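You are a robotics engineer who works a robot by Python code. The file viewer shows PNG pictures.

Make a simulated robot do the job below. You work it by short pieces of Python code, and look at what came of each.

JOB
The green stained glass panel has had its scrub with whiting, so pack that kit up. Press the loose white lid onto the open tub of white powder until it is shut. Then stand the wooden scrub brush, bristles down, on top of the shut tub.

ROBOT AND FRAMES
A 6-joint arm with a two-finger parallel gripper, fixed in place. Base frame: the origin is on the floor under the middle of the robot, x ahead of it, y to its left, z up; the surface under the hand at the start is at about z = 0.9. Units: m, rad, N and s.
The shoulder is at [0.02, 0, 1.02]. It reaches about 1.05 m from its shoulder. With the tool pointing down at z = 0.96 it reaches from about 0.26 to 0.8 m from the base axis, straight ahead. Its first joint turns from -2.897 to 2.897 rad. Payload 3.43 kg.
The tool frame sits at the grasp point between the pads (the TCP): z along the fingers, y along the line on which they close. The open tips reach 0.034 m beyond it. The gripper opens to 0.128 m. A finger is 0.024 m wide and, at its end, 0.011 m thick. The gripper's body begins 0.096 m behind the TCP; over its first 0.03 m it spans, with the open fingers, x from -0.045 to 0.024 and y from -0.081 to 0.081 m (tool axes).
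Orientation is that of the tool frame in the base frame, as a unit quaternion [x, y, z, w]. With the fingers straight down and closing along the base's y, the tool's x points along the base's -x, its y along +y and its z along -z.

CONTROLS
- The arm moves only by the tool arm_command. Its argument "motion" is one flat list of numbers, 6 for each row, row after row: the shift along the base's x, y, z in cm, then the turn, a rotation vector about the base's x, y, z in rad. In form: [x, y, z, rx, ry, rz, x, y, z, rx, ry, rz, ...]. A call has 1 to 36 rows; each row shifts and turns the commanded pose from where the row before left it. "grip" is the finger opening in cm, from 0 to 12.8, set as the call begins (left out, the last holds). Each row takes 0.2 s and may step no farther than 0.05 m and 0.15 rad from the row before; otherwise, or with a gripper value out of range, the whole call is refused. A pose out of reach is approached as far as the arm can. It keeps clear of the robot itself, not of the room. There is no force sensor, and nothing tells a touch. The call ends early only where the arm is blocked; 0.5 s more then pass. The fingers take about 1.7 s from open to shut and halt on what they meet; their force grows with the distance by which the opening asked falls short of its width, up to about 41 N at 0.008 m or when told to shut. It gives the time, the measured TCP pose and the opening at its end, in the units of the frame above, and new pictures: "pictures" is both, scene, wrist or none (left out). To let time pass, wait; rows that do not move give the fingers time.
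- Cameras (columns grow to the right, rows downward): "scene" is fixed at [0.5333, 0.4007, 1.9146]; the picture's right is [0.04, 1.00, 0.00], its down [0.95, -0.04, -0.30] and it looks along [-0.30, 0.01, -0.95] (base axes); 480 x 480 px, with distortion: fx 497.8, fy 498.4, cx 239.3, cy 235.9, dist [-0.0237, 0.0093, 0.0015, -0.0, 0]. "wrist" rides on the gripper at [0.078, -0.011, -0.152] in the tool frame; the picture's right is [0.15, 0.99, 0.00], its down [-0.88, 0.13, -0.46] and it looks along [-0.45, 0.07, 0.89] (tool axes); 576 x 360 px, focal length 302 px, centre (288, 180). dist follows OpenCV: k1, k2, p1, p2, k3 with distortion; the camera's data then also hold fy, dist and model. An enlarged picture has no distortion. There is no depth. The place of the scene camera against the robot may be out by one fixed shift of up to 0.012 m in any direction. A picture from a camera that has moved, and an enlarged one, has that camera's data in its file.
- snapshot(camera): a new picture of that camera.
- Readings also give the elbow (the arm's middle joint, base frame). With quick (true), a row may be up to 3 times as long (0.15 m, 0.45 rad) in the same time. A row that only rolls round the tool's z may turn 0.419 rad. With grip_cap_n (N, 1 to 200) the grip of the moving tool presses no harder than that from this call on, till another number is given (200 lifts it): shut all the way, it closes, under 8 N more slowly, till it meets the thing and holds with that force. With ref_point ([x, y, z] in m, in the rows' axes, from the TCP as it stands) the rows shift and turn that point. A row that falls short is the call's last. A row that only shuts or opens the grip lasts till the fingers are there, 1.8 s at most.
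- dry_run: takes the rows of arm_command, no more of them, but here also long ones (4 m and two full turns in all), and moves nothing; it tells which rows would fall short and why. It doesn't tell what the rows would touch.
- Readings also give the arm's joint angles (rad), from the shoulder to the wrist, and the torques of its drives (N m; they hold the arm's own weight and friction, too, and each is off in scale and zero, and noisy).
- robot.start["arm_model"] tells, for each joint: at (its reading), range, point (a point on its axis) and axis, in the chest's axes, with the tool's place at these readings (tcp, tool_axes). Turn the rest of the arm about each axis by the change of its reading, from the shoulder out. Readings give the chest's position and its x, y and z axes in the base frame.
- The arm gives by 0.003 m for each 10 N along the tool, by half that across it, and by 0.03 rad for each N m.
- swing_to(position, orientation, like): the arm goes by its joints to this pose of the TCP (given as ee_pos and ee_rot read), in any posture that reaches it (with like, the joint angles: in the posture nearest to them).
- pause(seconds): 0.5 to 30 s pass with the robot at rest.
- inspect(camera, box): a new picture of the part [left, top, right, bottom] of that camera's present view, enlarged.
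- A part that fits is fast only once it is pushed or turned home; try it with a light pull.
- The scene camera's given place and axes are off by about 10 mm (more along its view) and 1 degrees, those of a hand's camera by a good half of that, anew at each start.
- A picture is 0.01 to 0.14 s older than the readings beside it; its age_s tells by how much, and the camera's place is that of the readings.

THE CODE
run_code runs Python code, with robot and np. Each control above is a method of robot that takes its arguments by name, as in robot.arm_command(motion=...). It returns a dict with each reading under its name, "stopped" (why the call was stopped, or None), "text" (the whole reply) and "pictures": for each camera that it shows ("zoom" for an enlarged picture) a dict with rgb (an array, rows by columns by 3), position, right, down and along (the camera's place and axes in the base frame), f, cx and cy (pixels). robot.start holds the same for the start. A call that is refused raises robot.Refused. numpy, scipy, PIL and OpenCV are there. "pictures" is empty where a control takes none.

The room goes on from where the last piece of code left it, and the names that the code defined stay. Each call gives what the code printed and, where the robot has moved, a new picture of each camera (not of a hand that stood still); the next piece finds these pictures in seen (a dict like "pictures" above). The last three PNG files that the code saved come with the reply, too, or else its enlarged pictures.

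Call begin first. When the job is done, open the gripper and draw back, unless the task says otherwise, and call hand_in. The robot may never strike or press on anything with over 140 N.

Request:
begin()

```text
The code runs in /workdir/runs/start0.
time: 0.0
ee_pos: [0.1495, 0.438, 1.2053]
ee_rot: [0.0, 1.0, 0.001, 0.0]
grip_width: 0.128
joint angles: [-1.283, 0.038, 0.0, 1.531, 0.0, 1.573, 1.283]
joint torques: [0.66, -14.22, -0.32, -11.08, 0.13, -0.16, -0.15]
elbow: [0.0373, 0.053, 1.4172]
chest position: [-0.0001, 0.0003, 1.0193]
chest axes: [[1.0, 0.0, -0.0001], [0.0, 1.0, -0.0001], [0.0001, 0.0001, 1.0]]
at 0 s; pictures: scene, wrist
```

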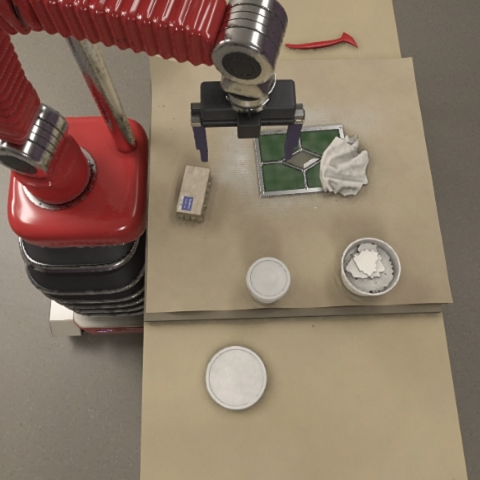

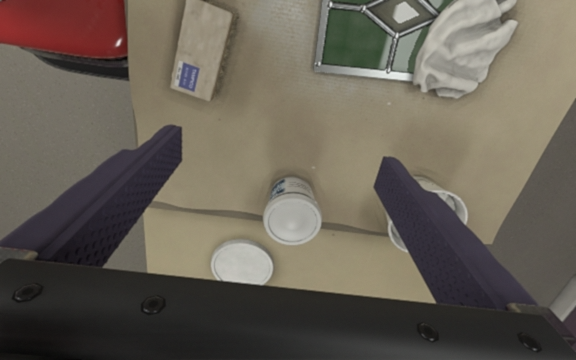

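```python
import json
from PIL import Image
print(robot.start.keys())
print(robot.start['text'])
print(robot.start['arm_model'])
for k,v in robot.start['pictures'].items():
    print(k,{a:b for a,b in v.items() if a!='rgb'})
r=robot.inspect(camera='scene',box=[320,215,420,315]); Image.fromarray(r['pictures']['zoom']['rgb']).save('a.png')
print({a:b for a,b in r['pictures']['zoom'].items() if a!='rgb'}, r['pictures']['zoom']['rgb'].shape)
r=robot.inspect(camera='scene',box=[186,328,286,428]); Image.fromarray(r['pictures']['zoom']['rgb']).save('b.png')
r=robot.inspect(camera='scene',box=[145,145,245,245]); Image.fromarray(r['pictures']['zoom']['rgb']).save('c.png')
```

```text
dict_keys(['stopped', 'text', 'time', 'ee_pos', 'ee_rot', 'grip_width', 'joint angles', 'joint torques', 'elbow', 'chest position', 'chest axes', 'pictures', 'arm_model'])
time: 0.0
ee_pos: [0.1495, 0.438, 1.2053]
ee_rot: [0.0, 1.0, 0.001, 0.0]
grip_width: 0.128
joint angles: [-1.283, 0.038, 0.0, 1.531, 0.0, 1.573, 1.283]
joint torques: [0.66, -14.22, -0.32, -11.08, 0.13, -0.16, -0.15]
elbow: [0.0373, 0.053, 1.4172]
chest position: [-0.0001, 0.0003, 1.0193]
chest axes: [[1.0, 0.0, -0.0001], [0.0, 1.0, -0.0001], [0.0001, 0.0001, 1.0]]
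{'at': [-1.28282, 0.03787, 0.0, 1.531, 0.00035, 1.57184, 1.28317], 'range': [[-2.86234, 2.86234], [-1.46608, 2.05949], [0.0, 0.0], [0.03491, 2.56563], [-2.86234, 2.86234], [-2.00713, 2.00713], [-3.00197, 3.00197]], 'point': [[0.0199, 0.0, -0.1735], [0.0199, -0.0001, 0.0015], [0.0212, 0.0043, 0.1209], [0.0355, 0.0527, 0.3981], [0.072, 0.1759, 0.4384], [0.1495, 0.4377, 0.439], [0.1495, 0.4378, 0.369]], 'axis': [[0.0001, 0.0001, -1.0], [-0.9588, 0.284, -0.0001], [0.0, 0.0, 0.0], [-0.9588, 0.284, -0.0001], [0.284, 0.9588, 0.0021], [-0.9588, 0.284, 0.0003], [0.0, 0.0011, -1.0]], 'slides': [False, False, False, False, False, False, False], 'tcp': [0.1495, 0.438, 0.188], 'tool_axes': [[-1.0, 0.0002, 0.0], [0.0002, 1.0, 0.0011], [0.0, 0.0011, -1.0]]}
scene {'position': array([0.5333, 0.4007, 1.9146]), 'right': array([0.0384, 0.9993, 0.    ]), 'down': array([ 0.9534, -0.0366, -0.2994]), 'along': array([-0.2991,  0.0115, -0.9541]), 'f': 497.8, 'cx': 239.3, 'cy': 235.9, 'fy': 498.4, 'dist': array([-0.0237,  0.0093,  0.0015, -0.    ,  0.    ]), 'model': 'radial', 'age_s': 0.028}
wrist {'position': array([0.0712, 0.4263, 1.3559]), 'right': array([-0.1469,  0.9892,  0.0016]), 'down': array([0.8803, 0.13  , 0.4564]), 'along': array([ 0.4512,  0.0686, -0.8897]), 'f': 301.8, 'cx': 288.0, 'cy': 180.0, 'age_s': 0.035}
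{'position': array([0.5333, 0.4007, 1.9146]), 'right': array([0.0384, 0.9993, 0.    ]), 'down': array([ 0.9534, -0.0366, -0.2994]), 'along': array([-0.2991,  0.0115, -0.9541]), 'f': 2376.5, 'cx': -385.5, 'cy': 101.3, 'age_s': 0.028} (480, 480, 3)
at 0 s; pictures: a.png, b.png, c.png
```

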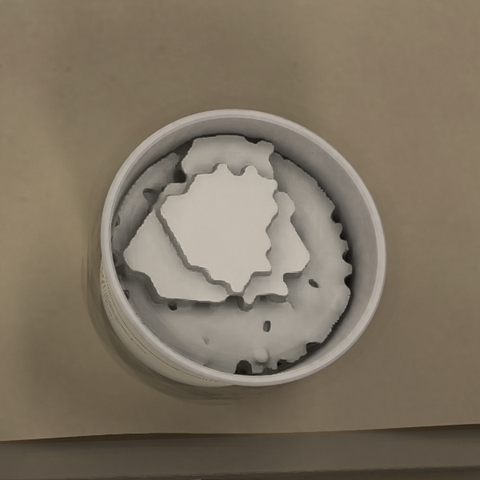

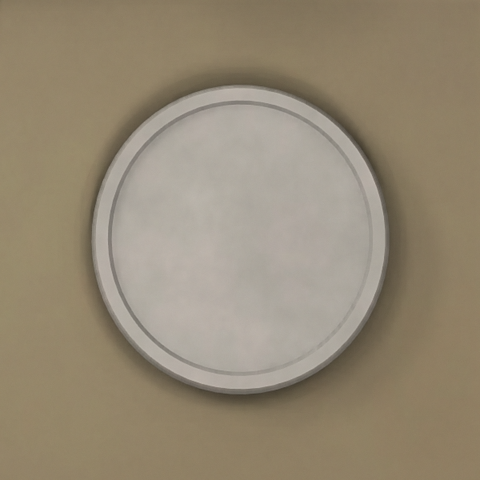

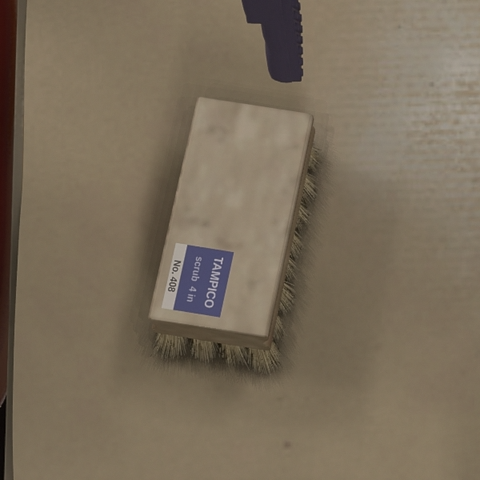

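```python
import cv2
from scipy.spatial.transform import Rotation as Rot
S={'last':robot.start}
def pose():
    r=S['last']; return np.array(r['ee_pos']),Rot.from_quat(r['ee_rot'])
CMD={'p':np.array(robot.start['ee_pos']),'R':Rot.from_quat(robot.start['ee_rot'])}
R0=Rot.from_quat([0,1,0,0])
def Rz(deg): return Rot.from_euler('z',deg,degrees=True)
def rows_to(p,R,step=0.04,rstep=0.12,p0=None,R_0=None):
    p0=CMD['p'] if p0 is None else p0; R_0=CMD['R'] if R_0 is None else R_0
    d=np.array(p)-p0; rv=(R*R_0.inv()).as_rotvec()
    n=max(1,int(np.ceil(max(np.linalg.norm(d)/step,np.linalg.norm(rv)/rstep))))
    return [list(d/n*100)+list(rv/n)]*n
def show(r):
    print('t',r['time'],'pos',r['ee_pos'],'rot',r['ee_rot'],'w',r['grip_width'],'stop',r['stopped']); print('  q',r['joint angles'],'tau',r['joint torques'])
def go(p,R=None,step=0.04,rstep=0.12,v=True,**kw):
    R=CMD['R'] if R is None else R
    rows=rows_to(p,R,step,rstep)
    while rows:
        ch,rows=rows[:36],rows[36:]
        r=robot.arm_command(motion=[float(x) for row in ch for x in row],**kw)
        S['last']=r
        if r['stopped']: 
            print(r['text']); CMD['p'],CMD['R']=pose(); return r
    CMD['p']=np.array(p,float); CMD['R']=R
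    if v: show(r)
    return r
def dry(p,R):
    rows=rows_to(p,R,1,1)
    print(robot.dry_run(motion=[float(x) for row in rows for x in row])['text'])
def ray(c,u,v):
    if 'dist' in c:
        K=np.array([[c['f'],0,c['cx']],[0,c['fy'],c['cy']],[0,0,1]])
        x,y=cv2.undistortPoints(np.array([[[u,v]]],float),K,np.array(c['dist']))[0,0]
    else: x,y=(u-c['cx'])/c['f'],(v-c['cy'])/c['f']
    d=c['along']+x*c['right']+y*c['down']; return np.array(c['position']),d
def onz(c,u,v,z):
    o,d=ray(c,u,v); return o+d*(z-o[2])/d[2]
def proj(c,P):
    P=np.atleast_2d(P)-c['position']; 
    X=np.stack([P@c['right'],P@c['down'],P@c['along']],1)
    if 'dist' in c:
        K=np.array([[c['f'],0,c['cx']],[0,c['fy'],c['cy']],[0,0,1]])
        return cv2.projectPoints(X,np.zeros(3),np.zeros(3),K,np.array(c['dist']))[0][:,0]
    return np.stack([c['cx']+c['f']*X[:,0]/X[:,2],c['cy']+c['f']*X[:,1]/X[:,2]],1)
def tri(obs):
    A=np.zeros((3,3));b=np.zeros(3)
    for c,u,v in obs:
        o,d=ray(c,u,v); d=d/np.linalg.norm(d); M=np.eye(3)-np.outer(d,d); A+=M;b+=M@o
    P=np.linalg.solve(A,b)
    return P,[np.round(proj(c,P)[0]-[u,v],1) for c,u,v in obs]
PICS={}
def zoom(cam,box,name):
    r=robot.inspect(camera=cam,box=[int(b) for b in box]); c=r['pictures']['zoom']; Image.fromarray(c['rgb']).save(name+'.png'); 
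    c['ee']=(np.array(r.get('ee_pos',S['last']['ee_pos'])),np.array(r.get('ee_rot',S['last']['ee_rot']))); PICS[name]=c; return c
def snap(cam,name):
    r=robot.snapshot(camera=cam); c=r['pictures'][cam]; Image.fromarray(c['rgb']).save(name+'.png'); PICS[name]=c; 
    c['ee']=(np.array(r.get('ee_pos',S['last']['ee_pos'])),np.array(r.get('ee_rot',S['last']['ee_rot'])));return c
sc=robot.start['pictures']['scene']; w0=robot.start['pictures']['wrist']
print('lid',tri([(sc,236.5,377.5),(w0,242,262)]))
print('small tub',tri([(sc,268.5,278),(w0,292.5,219)]))
print('brush corner',tri([(sc,176.3,211),(w0,171,87)]))
print('panel corner',tri([(sc,260.5,196.5),(w0,314,71)]))
zoom('scene',[320,215,420,315],'s_tub');zoom('scene',[186,328,286,428],'s_lid');zoom('scene',[145,145,245,245],'s_brush')
zoom('wrist',[190,210,300,310],'w0_lid');zoom('wrist',[140,0,270,120],'w0_brush');zoom('wrist',[235,160,345,260],'w0_small')
```

```text
lid (array([0.50543175, 0.39699199, 0.88923338]), [array([0.4, 0. ]), array([-0.3, -0. ])])
small tub (array([0.32641969, 0.46820918, 0.97918594]), [array([ 1.8, -0.2]), array([-2.3, -0.3])])
brush corner (array([0.16737655, 0.28263816, 0.9377133 ]), [array([-0.2, -0. ]), array([0.2, 0.1])])
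panel corner (array([0.12422165, 0.46804298, 0.89525586]), [array([ 2.2, -0.3]), array([-3.4, -0.3])])
at 0 s; pictures: w0_lid.png, w0_brush.png, w0_small.png
```

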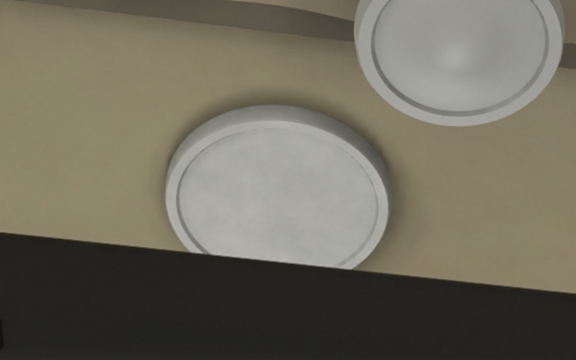

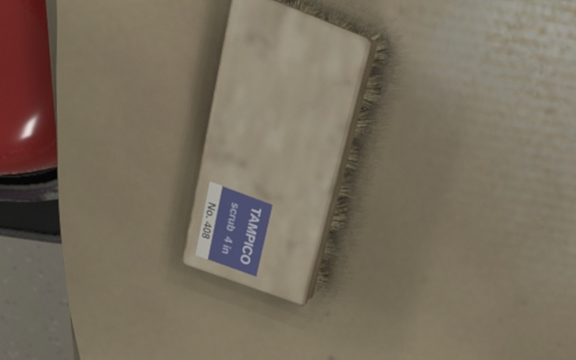

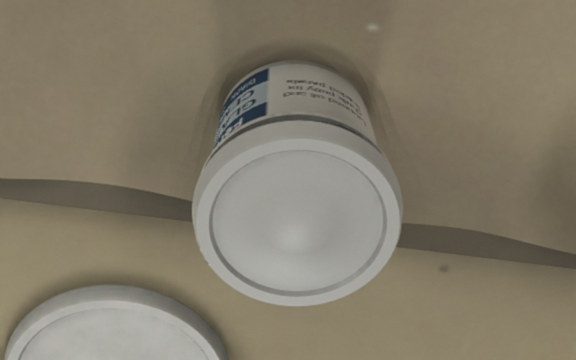

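```python
go([0.36,0.40,1.15],R0)
snap('wrist','w1')
go([0.50,0.397,1.08],R0)
snap('wrist','w2')
```

```text
t 2.5 pos [0.3605, 0.3996, 1.151] rot [0.0, 1.0, 0.001, 0.0] w 0.128 stop None
  q [-0.867, 0.208, 0.0, 1.459, 0.0, 1.473, 0.867] tau [0.81, -18.05, -0.42, -11.5, 0.11, -0.07, -0.16]
t 3.9 pos [0.5009, 0.3968, 1.0807] rot [0.0, 1.0, 0.0, -0.001] w 0.128 stop None
  q [-0.689, 0.483, 0.0, 1.239, 0.002, 1.421, 0.689] tau [0.34, -25.7, -0.51, -11.13, 0.05, -0.2, -0.11]
at 4 s; pictures: scene, wrist, w1.png, w2.png
```

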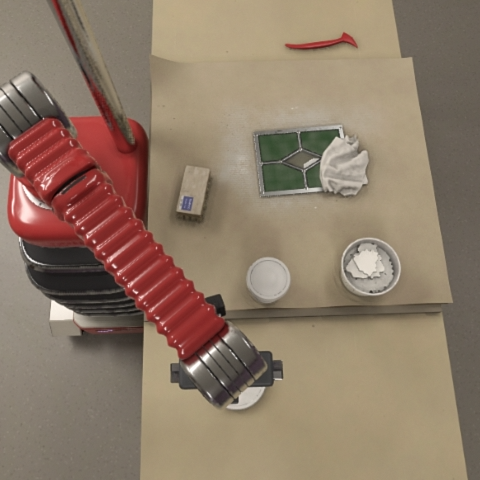

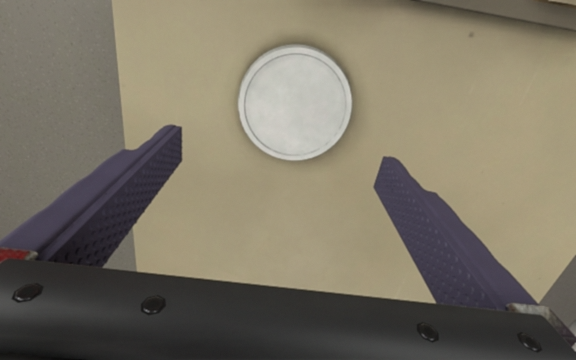

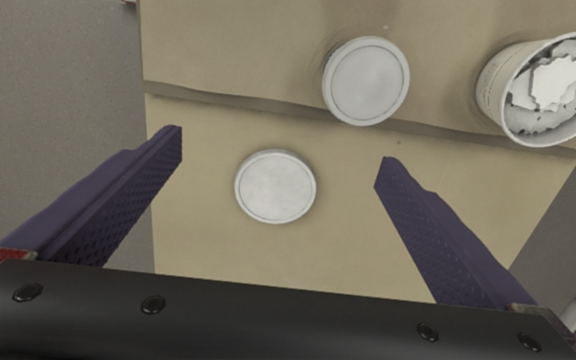

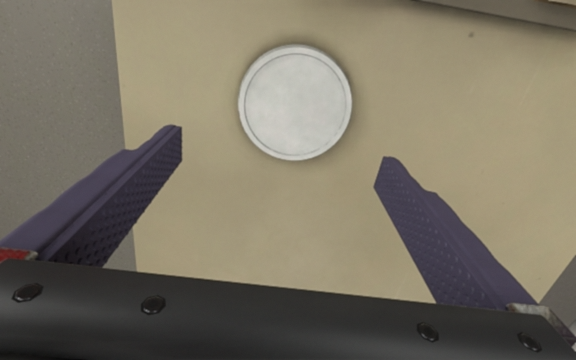

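```python
def zoom_at(cam,P,rad,name,c=None):
    c=c or robot.snapshot(camera=cam)['pictures'][cam]
    pts=np.array([np.array(P)+[rad*np.cos(a),rad*np.sin(a),0] for a in np.linspace(0,6.28,24)])
    uv=proj(c,pts); lo=uv.min(0);hi=uv.max(0)
    H,W=c['rgb'].shape[:2]
    box=[max(0,lo[0]),max(0,lo[1]),min(W,hi[0]),min(H,hi[1])]
    return zoom(cam,box,name)
L=np.array([0.505,0.397,0.885])
zoom_at('wrist',L,0.072,'L0')
go([0.50,0.397,1.0],R0); zoom_at('wrist',L,0.072,'L1')
go([0.50,0.397,1.06],Rz(70)*R0); zoom_at('wrist',L,0.072,'L2')
for k in ['L0','L1','L2']: print({a:b for a,b in PICS[k].items() if a!='rgb'})
```

```text
t 5.0 pos [0.5013, 0.3962, 0.9988] rot [0.0, 1.0, 0.0, -0.001] w 0.128 stop None
  q [-0.689, 0.515, 0.0, 1.393, 0.002, 1.234, 0.689] tau [0.48, -25.54, -0.58, -10.58, 0.07, -0.22, -0.1]
t 7.7 pos [0.5003, 0.3964, 1.0615] rot [-0.575, 0.818, 0.0, 0.001] w 0.128 stop None
  q [-0.691, 0.48, 0.0, 1.29, 0.002, 1.368, -0.534] tau [0.85, -24.79, -0.45, -10.85, 0.14, -0.18, -0.09]
{'position': array([0.4224, 0.3864, 1.2321]), 'right': array([-0.1443,  0.9896,  0.0025]), 'down': array([0.882 , 0.1275, 0.4536]), 'along': array([ 0.4486,  0.0676, -0.8911]), 'f': 862.3, 'cx': 295.1, 'cy': 405.7, 'age_s': 0.054, 'ee': (array([0.5009, 0.3968, 1.0807]), array([ 0.   ,  1.   ,  0.   , -0.001]))}
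{'position': array([0.4233, 0.3857, 1.1516]), 'right': array([-0.1464,  0.9893,  0.0021]), 'down': array([0.8812, 0.1293, 0.4548]), 'along': array([ 0.4496,  0.0684, -0.8906]), 'f': 700.9, 'cx': 292.6, 'cy': 325.2, 'age_s': 0.044, 'ee': (array([0.5013, 0.3962, 0.9988]), array([ 0.   ,  1.   ,  0.   , -0.001]))}
{'position': array([0.4827, 0.3196, 1.2122]), 'right': array([-0.9803,  0.1979, -0.0013]), 'down': array([0.1754, 0.8716, 0.4578]), 'along': array([ 0.0918,  0.4486, -0.889 ]), 'f': 816.9, 'cx': 305.6, 'cy': 395.2, 'age_s': 0.051, 'ee': (array([0.5003, 0.3964, 1.0615]), array([-0.575,  0.818,  0.   ,  0.001]))}
at 8 s; pictures: scene, wrist, L0.png, L1.png, L2.png
```

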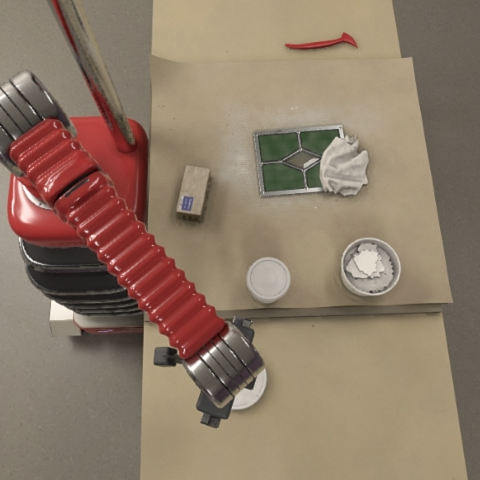

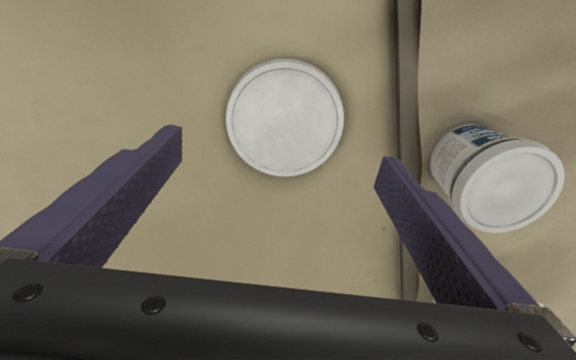

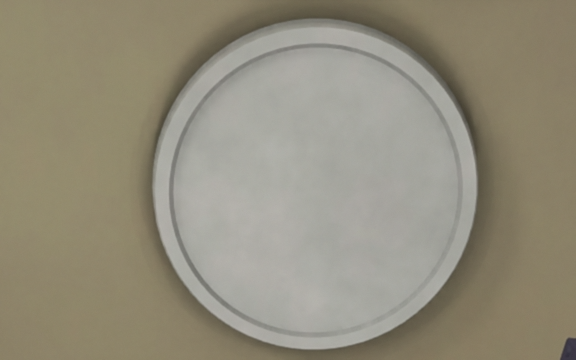

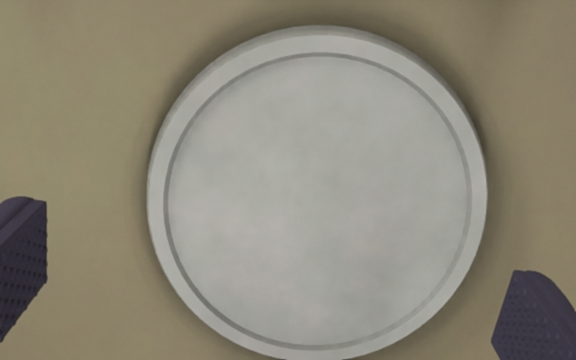

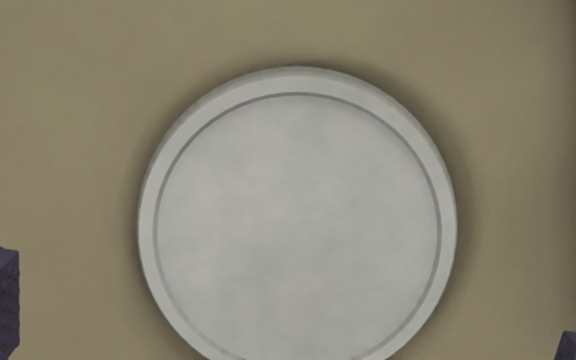

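```python
zoom_at('wrist',L,0.085,'L2')
go([0.51,0.397,1.04],Rz(160)*R0); zoom_at('wrist',L,0.085,'L3')
go([0.505,0.397,1.06],Rz(40)*R0)
go([0.505,0.397,1.04],Rz(-80)*R0); zoom_at('wrist',L,0.085,'L4')
go([0.505,0.397,1.0],R0); zoom_at('wrist',L,0.085,'L1')
```

```text
t 11.0 pos [0.5097, 0.3976, 1.0415] rot [0.985, -0.175, 0.0, 0.001] w 0.128 stop None
  q [-0.682, 0.513, 0.0, 1.288, 0.0, 1.342, -2.108] tau [1.0, -25.3, -0.49, -10.88, 0.11, -0.24, -0.12]
t 15.0 pos [0.5029, 0.3975, 1.0612] rot [-0.342, 0.94, -0.001, 0.001] w 0.128 stop None
  q [-0.689, 0.494, 0.0, 1.271, -0.002, 1.375, -0.009] tau [0.27, -25.93, -0.39, -10.8, 0.16, -0.04, -0.16]
t 19.1 pos [0.5043, 0.3977, 1.0431] rot [0.644, 0.765, -0.002, 0.001] w 0.128 stop None
  q [-0.689, 0.503, 0.0, 1.302, -0.002, 1.34, 2.091] tau [1.23, -24.79, -0.41, -11.39, 0.19, -0.11, -0.19]
t 22.0 pos [0.5036, 0.3966, 1.0019] rot [0.0, 1.0, -0.002, -0.002] w 0.128 stop None
  q [-0.688, 0.522, 0.0, 1.374, 0.0, 1.25, 0.688] tau [0.82, -25.04, -0.51, -11.23, 0.09, -0.19, -0.11]
at 22 s; pictures: scene, wrist, L3.png, L4.png, L1.png
```

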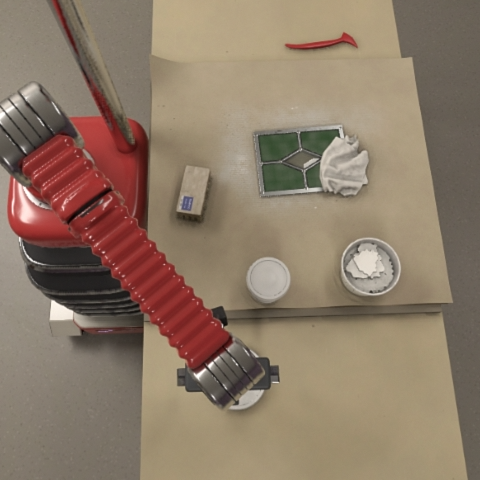

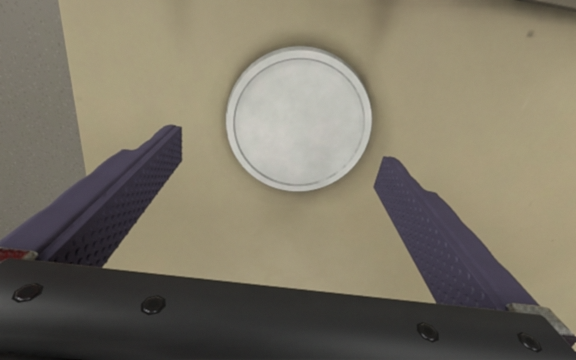

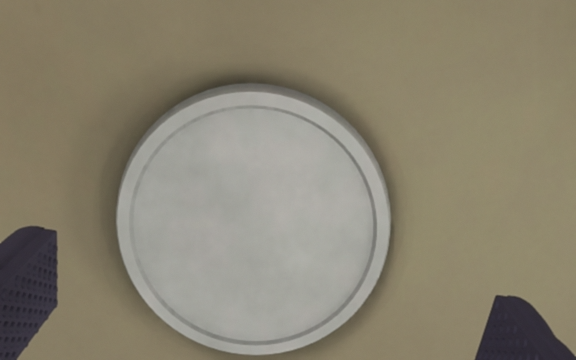

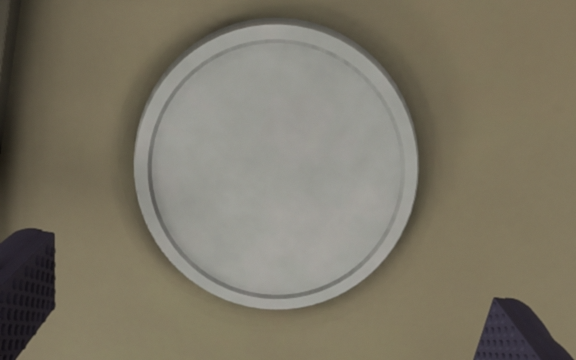

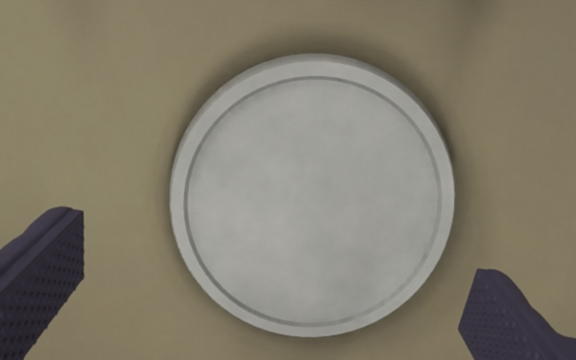

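```python
from scipy import ndimage as ndi
from scipy.optimize import least_squares
def lid_edges(c,seed=None):
    im=c['rgb'].astype(float); g=im.mean(2)
    sat=(im[...,0]-im[...,2])/(g+1)
    sat=ndi.gaussian_filter(sat,0.8)
    m=(sat<0.16)&(g>80)
    m=ndi.binary_opening(m,iterations=2)
    lab,n=ndi.label(m); 
    if seed is None: seed=(m.shape[1]//2,m.shape[0]//2)
    k=lab[seed[1],seed[0]]; m=ndi.binary_fill_holes(lab==k)
    cs,_=cv2.findContours(m.astype(np.uint8),cv2.RETR_EXTERNAL,cv2.CHAIN_APPROX_NONE)
    ct=max(cs,key=len)[:,0].astype(float)
    H,W=m.shape
    ct=ct[(ct[:,1]>1)&(ct[:,1]<H-2)&(ct[:,0]>1)&(ct[:,0]<W-2)]
    (cx,cy),(a,b),an=cv2.fitEllipse(ct.astype(np.float32))
    ring=[];outer=[]
    gs=ndi.gaussian_filter(g,0.8)
    for p in ct[::8]:
        t=np.linspace(0.83,0.94,60); P=np.array([cx,cy])+t[:,None]*(p-[cx,cy])
        v=ndi.map_coordinates(gs,[P[:,1],P[:,0]],order=1)
        i=v.argmin()
        if 3<i<56 and min(v[:i].max(),v[i:].max())-v[i]>4: ring.append(P[i])
        t=np.linspace(0.97,1.03,40); P=np.array([cx,cy])+t[:,None]*(p-[cx,cy])
        v=ndi.map_coordinates(sat,[P[:,1],P[:,0]],order=1)
        th=(v[:5].mean()+v[-5:].mean())/2; i=np.argmax(v>th); outer.append(P[i])
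    return np.array(ring),np.array(outer)
E={k:lid_edges(PICS[k]) for k in ['L0','L1','L2','L3','L4','s_lid']}
tiles=[]
for k in ['L0','L1','L2','L3']:
    im=PICS[k]['rgb'].copy()
    for p in E[k][0]: cv2.circle(im,tuple(int(round(x)) for x in p),1,(255,0,0),-1)
    for p in E[k][1]: cv2.circle(im,tuple(int(round(x)) for x in p),1,(0,0,255),-1)
    tiles.append(im)
Image.fromarray(np.vstack([np.hstack(tiles[:2]),np.hstack(tiles[2:])])).save('e.png')
def corr(c,x):
    # x: rotvec (cam frame) 3, shift (cam frame) 3
    M=np.stack([c['right'],c['down'],c['along']],1)
    M2=M@Rot.from_rotvec(x[:3]).as_matrix()
    d=dict(c); d['right'],d['down'],d['along']=M2.T; d['position']=c['position']+M@x[3:6]; return d
def onz_many(c,uv,z):
    d=c['along']+((uv[:,0]-c['cx'])/c['f'])[:,None]*c['right']+((uv[:,1]-c['cy'])/c['f'])[:,None]*c['down']
    return c['position']+d*((z-c['position'][2])/d[:,2])[:,None]
keys=['L0','L1','L2','L3','L4']
def res(x,free=True):
    out=[]
    for k in keys:
        c=corr(PICS[k],x[4:10]) if free else PICS[k]
        P=onz_many(c,E[k][0],x[2]); out.append((np.hypot(P[:,0]-x[0],P[:,1]-x[1])-x[3])*1000)
    out.append(x[4:7]/0.01*1.5); out.append(x[7:10]/0.004*1.5)
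    return np.concatenate(out)
for free in (False,True):
    s=least_squares(res,[0.51,0.40,0.885,0.055,0,0,0,0,0,0],args=(free,),loss='soft_l1',f_scale=0.5)
    print(free,np.round(s.x,4),np.sqrt(np.mean(s.fun**2)))
XC=s.x[4:10]
for k in keys:
    c=corr(PICS[k],XC); P=onz_many(c,E[k][1],s.x[2]); r=np.hypot(P[:,0]-s.x[0],P[:,1]-s.x[1]); print(k,np.round(np.percentile(r,[5,25,50,75,95]),4))
```

```text
False [0.5001 0.4074 0.9042 0.0552 0.     0.     0.     0.     0.     0.    ] 3.5212207110739144
True [ 4.999e-01  4.103e-01  9.224e-01  5.190e-02  1.400e-03 -5.900e-03
  3.640e-02  3.800e-03  5.700e-03  1.000e-04] 0.5722842790594072
L0 [0.0586 0.0589 0.0591 0.0599 0.0603]
L1 [0.0581 0.0584 0.0585 0.0591 0.0596]
L2 [0.0578 0.0581 0.0592 0.0604 0.0609]
L3 [0.0577 0.0584 0.0594 0.0601 0.0606]
L4 [0.0576 0.0578 0.0587 0.0598 0.0603]
at 22 s; pictures: e.png
```

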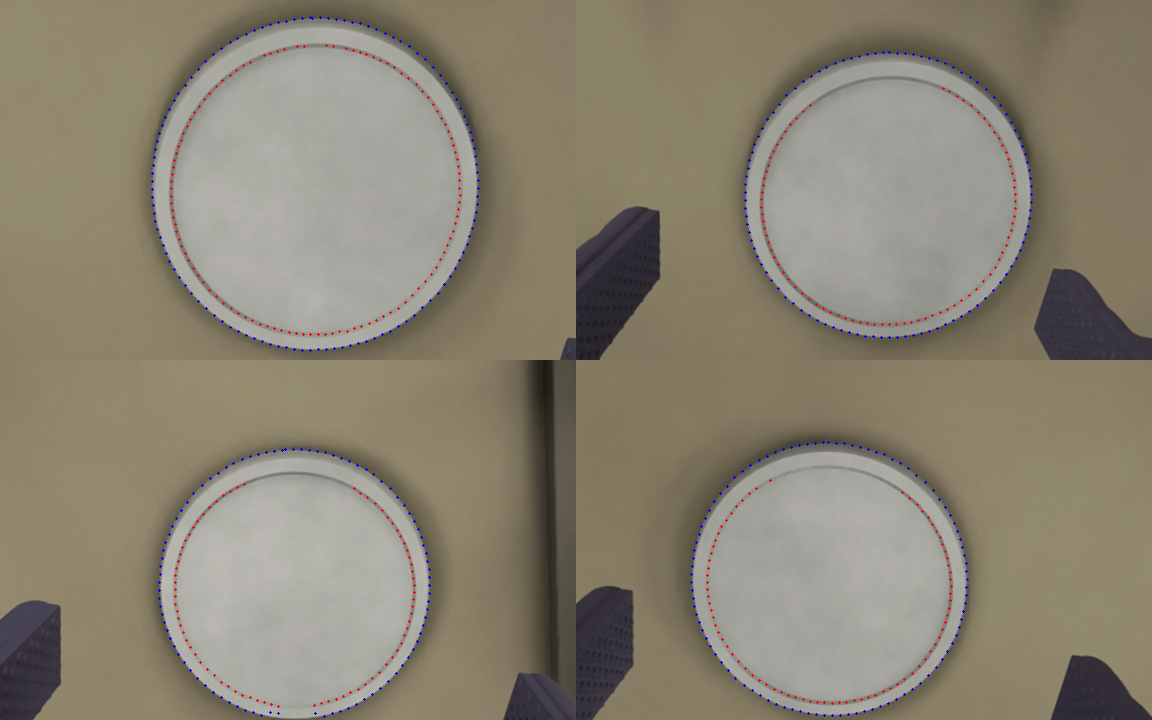

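```python
def Rx(d): return Rot.from_euler('x',d,degrees=True)
def Ry(d): return Rot.from_euler('y',d,degrees=True)
go([0.48,0.42,1.12],R0,v=False)
views=[([0.33,0.50,1.12],R0),([0.30,0.62,1.10],R0),([0.20,0.55,1.10],R0),([0.15,0.42,1.08],R0),([0.18,0.50,1.10],Rz(70)*R0),([0.2,0.5,1.12],Rz(150)*R0),
([0.28,0.55,1.12],Rz(150)*Ry(20)*R0),([0.25,0.45,1.12],Rz(60)*Ry(-15)*R0),([0.25,0.52,1.12],Ry(22)*R0),([0.22,0.58,1.12],Rx(-20)*R0),([0.22,0.42,1.12],Rx(20)*R0),([0.25,0.52,1.2],Rz(-60)*R0)]
for i,(p,R) in enumerate(views):
    r=go(p,R,v=False)
    if r['stopped']: break
    snap('wrist',f'V{i}')
t=[PICS[f'V{i}']['rgb'] for i in range(12)]
Image.fromarray(np.vstack([np.hstack(t[i*3:i*3+3]) for i in range(4)])).save('m.png')
show(S['last'])
```

```text
t 47.1 pos [0.2502, 0.522, 1.2008] rot [0.502, 0.865, 0.001, 0.002] w 0.128 stop None
  q [-1.157, 0.346, 0.0, 1.143, -0.003, 1.653, 2.21] tau [0.55, -22.24, -0.41, -10.64, 0.03, -0.26, -0.2]
at 47 s; pictures: scene, wrist, V10.png, V11.png, m.png
```

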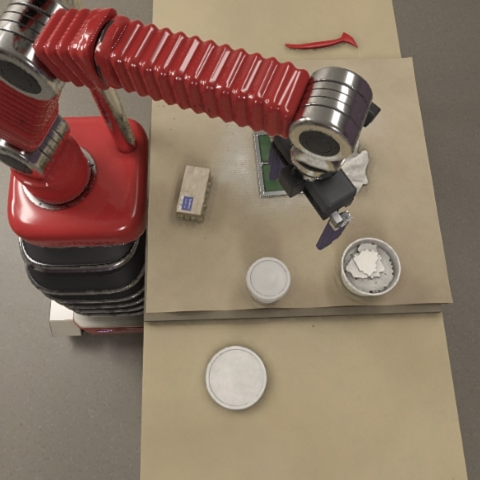

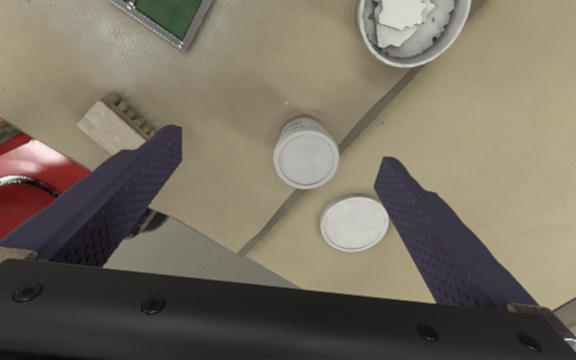

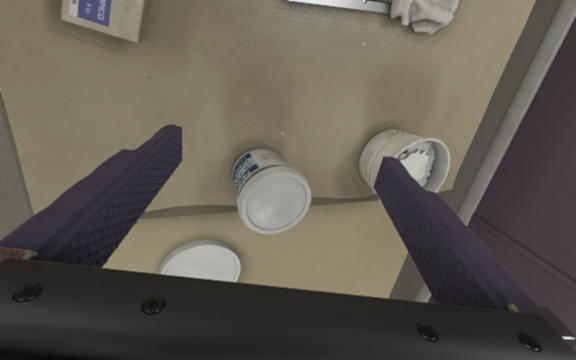

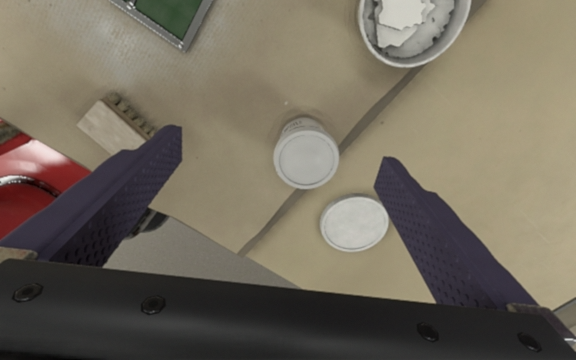

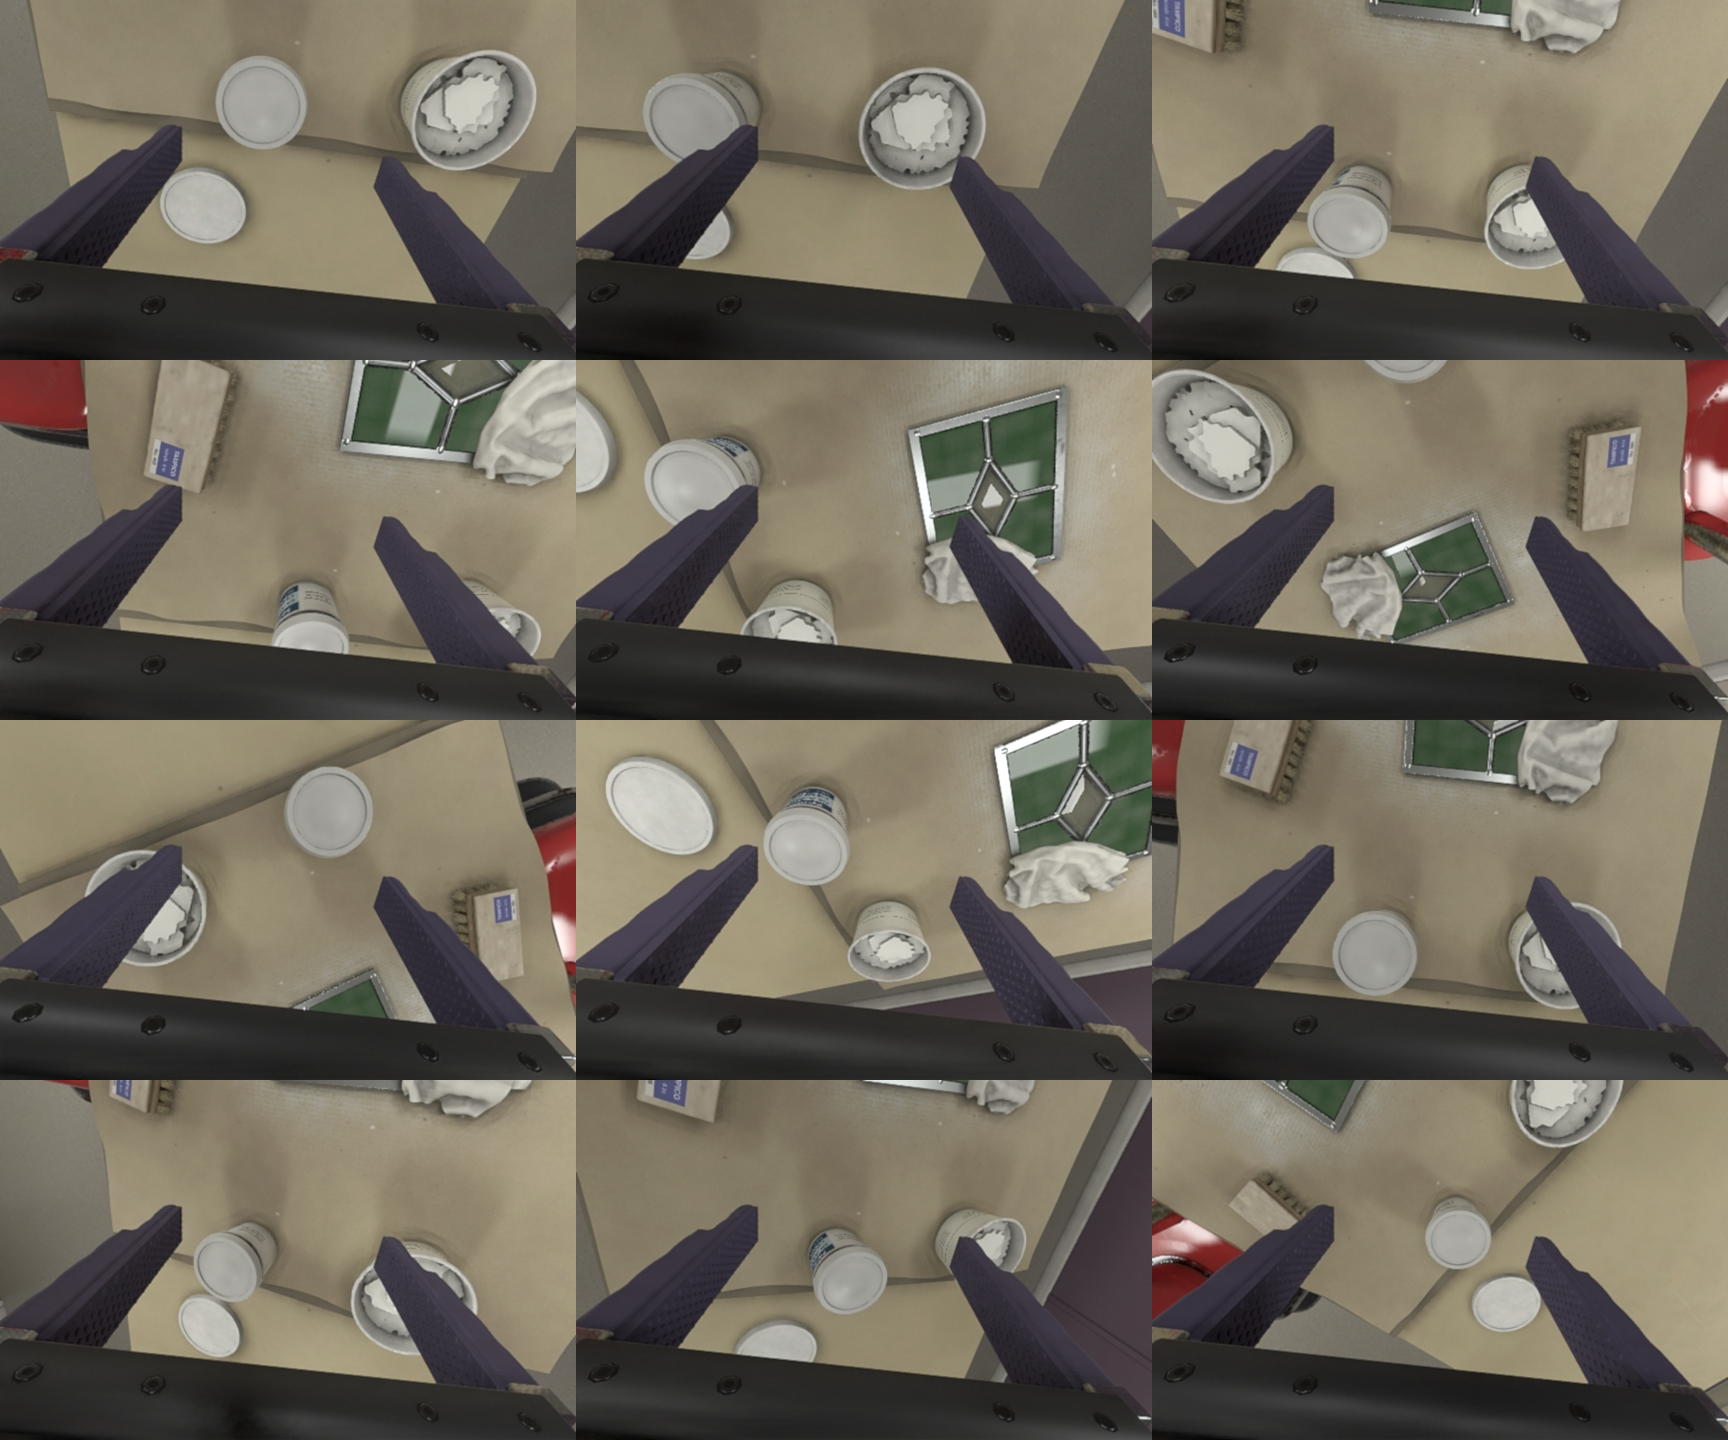

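```python
PICS['w0']=w0
spots={
'A':(1,{'V0':(297,42),'V1':(178,62),'V2':(237,153),'V3':(335,211),'V4':(205,147),'V5':(271,76),'V6':(312,153),'V7':(292,99),'V8':(259,179),'V9':(277,134),'V10':(282,133),'V11':(286,102),'w0':(313,167),'w1':(385,27)}),
'B':(1,{'V2':(330,62),'V4':(321,173),'V5':(228,162),'V7':(406,131),'V8':(354,91),'V9':(373,47),'V10':(364,43),'w0':(389,103)}),
'C':(-1,{'V0':(328,160),'V2':(274,238),'V9':(305,228),'w1':(398,143),'w2':(471,35)}),
'D':(-1,{'V2':(70,99),'V8':(110,103),'V9':(162,67),'V10':(148,77),'V5':(414,21)})}
def blob(c,u,v,sg):
    g=c['rgb'].astype(float).mean(2); d=sg*(ndi.gaussian_filter(g,1.0)-ndi.gaussian_filter(g,3.5))
    w=d[v-3:v+4,u-3:u+4]; j,i=np.unravel_index(w.argmax(),w.shape); u+=i-3; v+=j-3
    w=d[v-2:v+3,u-2:u+3]; w=np.clip(w-0.4*w.max(),0,None); yy,xx=np.mgrid[-2:3,-2:3]
    return u+(w*xx).sum()/w.sum(), v+(w*yy).sum()/w.sum(), d[v,u]
OBS={n:{k:blob(PICS[k],*uv,sg) for k,uv in o.items()} for n,(sg,o) in spots.items()}
names=list(OBS)
P0=[tri([(PICS[k],o[0],o[1]) for k,o in OBS[n].items()])[0] for n in names]
print(np.round(P0,4))
def res2(x,det=False):
    out=[]
    for j,n in enumerate(names):
        for k,o in OBS[n].items():
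            e=proj(corr(PICS[k],x[:6]),x[10+3*j:13+3*j])[0]-(np.array(o[:2])+0.5*x[-1]); out.append(e)
            if det: print(n,k,np.round(e,2),round(o[2],1))
    for k in keys:
        c=corr(PICS[k],x[:6]); P=onz_many(c,E[k][0]+0.5*x[-1],x[8]); out.append((np.hypot(P[:,0]-x[6],P[:,1]-x[7])-x[9])*1000*0.25)
    out.append(x[:3]/0.01*0.5); out.append(x[3:6]/0.005*0.5); out.append([(x[-1]-1)*100])
    return np.concatenate(out)
x0=np.concatenate([np.zeros(6),[0.5,0.41,0.91,0.053],np.ravel(P0),[1]])
s=least_squares(res2,x0,loss='soft_l1',f_scale=0.7)
print(np.round(s.x[:10],4)); print(np.round(s.x[10:-1].reshape(-1,3),4)); res2(s.x,True); print(np.sqrt(np.mean(s.fun**2)))
```

```text
[[0.2629 0.5017 0.928 ]
 [0.1511 0.5928 0.9132]
 [0.4027 0.5637 0.9027]
 [0.213  0.3436 0.9486]]
[-1.600e-03  1.920e-02 -9.000e-04 -1.200e-03  5.000e-04  7.000e-04
  4.991e-01  4.107e-01  9.094e-01  5.390e-02]
[[0.2667 0.5053 0.916 ]
 [0.1492 0.5948 0.9162]
 [0.4026 0.5716 0.9033]
 [0.2133 0.3506 0.9638]]
A V0 [0.86 0.09] 16.4
A V1 [  0.97 -10.14] 0.8
A V2 [-0.35  0.38] 16.2
A V3 [0.4  0.36] 15.4
A V4 [ -1.49 -24.8 ] 0.3
A V5 [-18.71 -35.28] 0.3
A V6 [ 0.52 -0.01] 16.0
A V7 [-0.16 -0.91] 16.7
A V8 [ 0.45 -1.37] 14.1
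A V9 [-0.16 -0.31] 14.6
A V10 [ 0.94 -0.13] 14.2
A V11 [-0.04  0.29] 13.6
A w0 [-0.12  0.06] 12.8
A w1 [-0.07 -0.21] 15.6
B V2 [0.36 0.11] 19.5
B V4 [ 0.4  -0.19] 16.3
B V5 [-0.23  0.79] 14.5
B V7 [-0.28 -0.9 ] 16.2
B V8 [-8.67  0.72] 0.3
B V9 [-0.04 -0.22] 20.9
B V10 [0.87 0.22] 15.1
B w0 [0.02 0.15] 14.2
C V0 [ 0.97 -0.05] 10.6
C V2 [-0.01  0.86] 8.2
C V9 [-0.12 -0.2 ] 6.7
C w1 [ 0.29 -0.04] 11.2
C w2 [-0.74 -0.2 ] 15.1
D V2 [ 1.35 -1.06] 1.1
D V8 [2.35 7.54] 0.2
D V9 [-15.36   0.03] 0.5
D V10 [-0.49 13.88] 8.5
D V5 [10.2  18.31] 1.0
2.5419404431118693
at 47 s; pictures: none, as the robot has not moved
```

```python
XC=s.x[:6].copy()
pts={n:s.x[10+3*j:13+3*j] for j,n in enumerate(names)}
pts['D']=onz(corr(PICS['V10'],XC),148,77,0.916)
allv=[f'V{i}' for i in range(12)]+['w0','w1','w2']
OBS={}
for n in names:
    OBS[n]={}
    for k in allv:
        u,v=proj(corr(PICS[k],XC),pts[n])[0]
        if 6<u<570 and 6<v<250:
            o=blob(PICS[k],int(round(u-.5)),int(round(v-.5)),spots[n][0])
            g=PICS[k]['rgb'][int(v)-5:int(v)+6,int(u)-5:int(u)+6].astype(float).mean(2)
            if 5<o[2]<25 and g.std()<8: OBS[n][k]=o
    print(n,list(OBS[n]))
x0=np.concatenate([XC,s.x[6:10],np.ravel([pts[n] for n in names]),[1]])
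s=least_squares(res2,x0,loss='soft_l1',f_scale=0.7)
print(np.round(s.x[:10],4)); print(np.round(s.x[10:-1].reshape(-1,3),4)); res2(s.x,True); print(np.sqrt(np.mean(s.fun**2)))
C=np.linalg.inv(s.jac.T@s.jac)*0.3; print(np.round(np.sqrt(np.diag(C)),4))
XC=s.x[:6].copy()
for k in keys:
    c=corr(PICS[k],XC); P=onz_many(c,E[k][1]+.5,s.x[8]); r=np.hypot(P[:,0]-s.x[6],P[:,1]-s.x[7]); print(k,np.round(np.percentile(r,[5,25,50,75,95]),4))
```

```text
A ['V0', 'V1', 'V2', 'V3', 'V4', 'V5', 'V6', 'V7', 'V8', 'V9', 'V10', 'V11', 'w0', 'w1']
B ['V2', 'V3', 'V4', 'V5', 'V7', 'V8', 'V10', 'w0']
C ['V0', 'V1', 'V2', 'V4', 'V6', 'V9', 'V11', 'w1', 'w2']
D ['V2', 'V3', 'V5', 'V6', 'V8', 'V9', 'V10', 'w0']
[-0.0056  0.0188 -0.0012 -0.0011 -0.002   0.0032  0.4991  0.4107  0.9067
  0.0539]
[[0.267  0.5051 0.9138]
 [0.1496 0.5945 0.9134]
 [0.4029 0.5708 0.9019]
 [0.211  0.3518 0.9122]]
A V0 [0.72 0.14] 16.4
A V1 [1.43 0.04] 16.3
A V2 [-0.61  0.61] 16.2
A V3 [0.24 0.63] 15.4
A V4 [-0.32 -0.65] 15.8
A V5 [-0.04  0.12] 18.5
A V6 [0.56 0.25] 16.0
A V7 [-0.36 -1.56] 16.7
A V8 [ 0.15 -0.48] 14.1
A V9 [ 0.25 -0.09] 14.6
A V10 [ 0.21 -0.04] 14.2
A V11 [0.12 0.23] 13.6
A w0 [-0.21 -0.03] 12.8
A w1 [ 0.1 -0.3] 15.6
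B V2 [0.11 0.26] 19.5
B V3 [0.35 0.57] 17.8
B V4 [ 0.08 -0.56] 16.3
B V5 [-0.13  0.18] 14.5
B V7 [-0.29 -1.77] 16.2
B V8 [ 0.31 -0.46] 15.6
B V10 [ 0.05 -0.01] 15.1
B w0 [-0.1  -0.02] 14.2
C V0 [0.55 0.18] 10.6
C V1 [0.7  0.15] 10.6
C V2 [-0.56  1.12] 8.2
C V4 [ 2.75 -0.21] 5.0
C V6 [0.26 0.18] 13.6
C V9 [-0.25  0.02] 8.6
C V11 [0.29 0.38] 9.6
C w1 [0.14 0.09] 11.2
C w2 [-0.4 -0.2] 15.1
D V2 [-1.32  0.14] 6.8
D V3 [0.21 0.34] 7.5
D V5 [-0.67 -0.16] 8.5
D V6 [-0.26 -0.12] 6.6
D V8 [-0.04 -0.25] 6.8
D V9 [ 0.3  -0.33] 6.1
D V10 [ 0.07 -0.11] 8.5
D w0 [-0.53 -0.22] 5.5
0.2651128072854481
[0.0027 0.0017 0.0014 0.0006 0.0011 0.0008 0.0002 0.0002 0.0012 0.0002
 0.0002 0.0003 0.0009 0.0003 0.0005 0.0012 0.0004 0.0004 0.001  0.0003
 0.0004 0.0009 0.0055]
L0 [0.0602 0.0608 0.0613 0.0619 0.0625]
L1 [0.0605 0.061  0.0612 0.0618 0.0624]
L2 [0.0599 0.0603 0.0613 0.0626 0.0632]
L3 [0.0596 0.0605 0.0618 0.0625 0.0631]
L4 [0.0597 0.06   0.0609 0.0622 0.0628]
at 47 s; pictures: none, as the robot has not moved
```

```python
def W(name): return corr(PICS[name],XC)
def zoom_at(cam,P,rad,name,dz=0.0):
    c=robot.snapshot(camera=cam)['pictures'][cam]
    if cam=='wrist': c=corr(c,XC)
    pts=np.array([np.array(P)+[rad*np.cos(a),rad*np.sin(a),h] for a in np.linspace(0,6.28,24) for h in (0,-dz)])
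    uv=proj(c,pts); lo=uv.min(0);hi=uv.max(0)
    H,Wd=c['rgb'].shape[:2]
    box=[max(0,lo[0]),max(0,lo[1]),min(Wd,hi[0]),min(H,hi[1])]
    return zoom(cam,box,name)
print(tri([(W('V0'),470,110),(W('V1'),346,128),(W('V7'),314,235),(W('V5'),64,76)]))
T=np.array([0.32,0.665,0.99])
go([0.32,0.665,1.12],R0,v=False); zoom_at('wrist',T,0.07,'T0')
go([0.32,0.665,1.10],Rz(90)*R0,v=False); zoom_at('wrist',T,0.07,'T1')
go([0.32,0.665,1.10],Rz(170)*R0,v=False); zoom_at('wrist',T,0.07,'T2')
go([0.32,0.665,1.10],Rz(40)*R0,v=False)
go([0.32,0.665,1.10],Rz(-70)*R0,v=False); zoom_at('wrist',T,0.07,'T3')
go([0.22,0.665,1.08],Ry(-28)*R0,v=False); zoom_at('wrist',T,0.07,'T4',dz=0.08)
t=[PICS[f'T{i}']['rgb'] for i in range(4)]
Image.fromarray(np.vstack([np.hstack(t[:2]),np.hstack(t[2:])])).save('m.png')
show(S['last'])
```

```text
(array([0.30004727, 0.67786531, 0.97884833]), [array([-1.7,  2.3]), array([-1.6,  2.9]), array([-0.7, -2.1]), array([-0.4,  7.7])])
t 66.0 pos [0.2152, 0.6547, 1.0886] rot [0.038, 0.97, 0.009, 0.24] w 0.128 stop None
  q [-1.452, 0.592, 0.0, 1.119, -0.49, 1.391, 1.607] tau [1.2, -27.67, -0.58, -10.75, -0.38, -0.26, -0.11]
at 66 s; pictures: scene, wrist, T3.png, T4.png, m.png
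```

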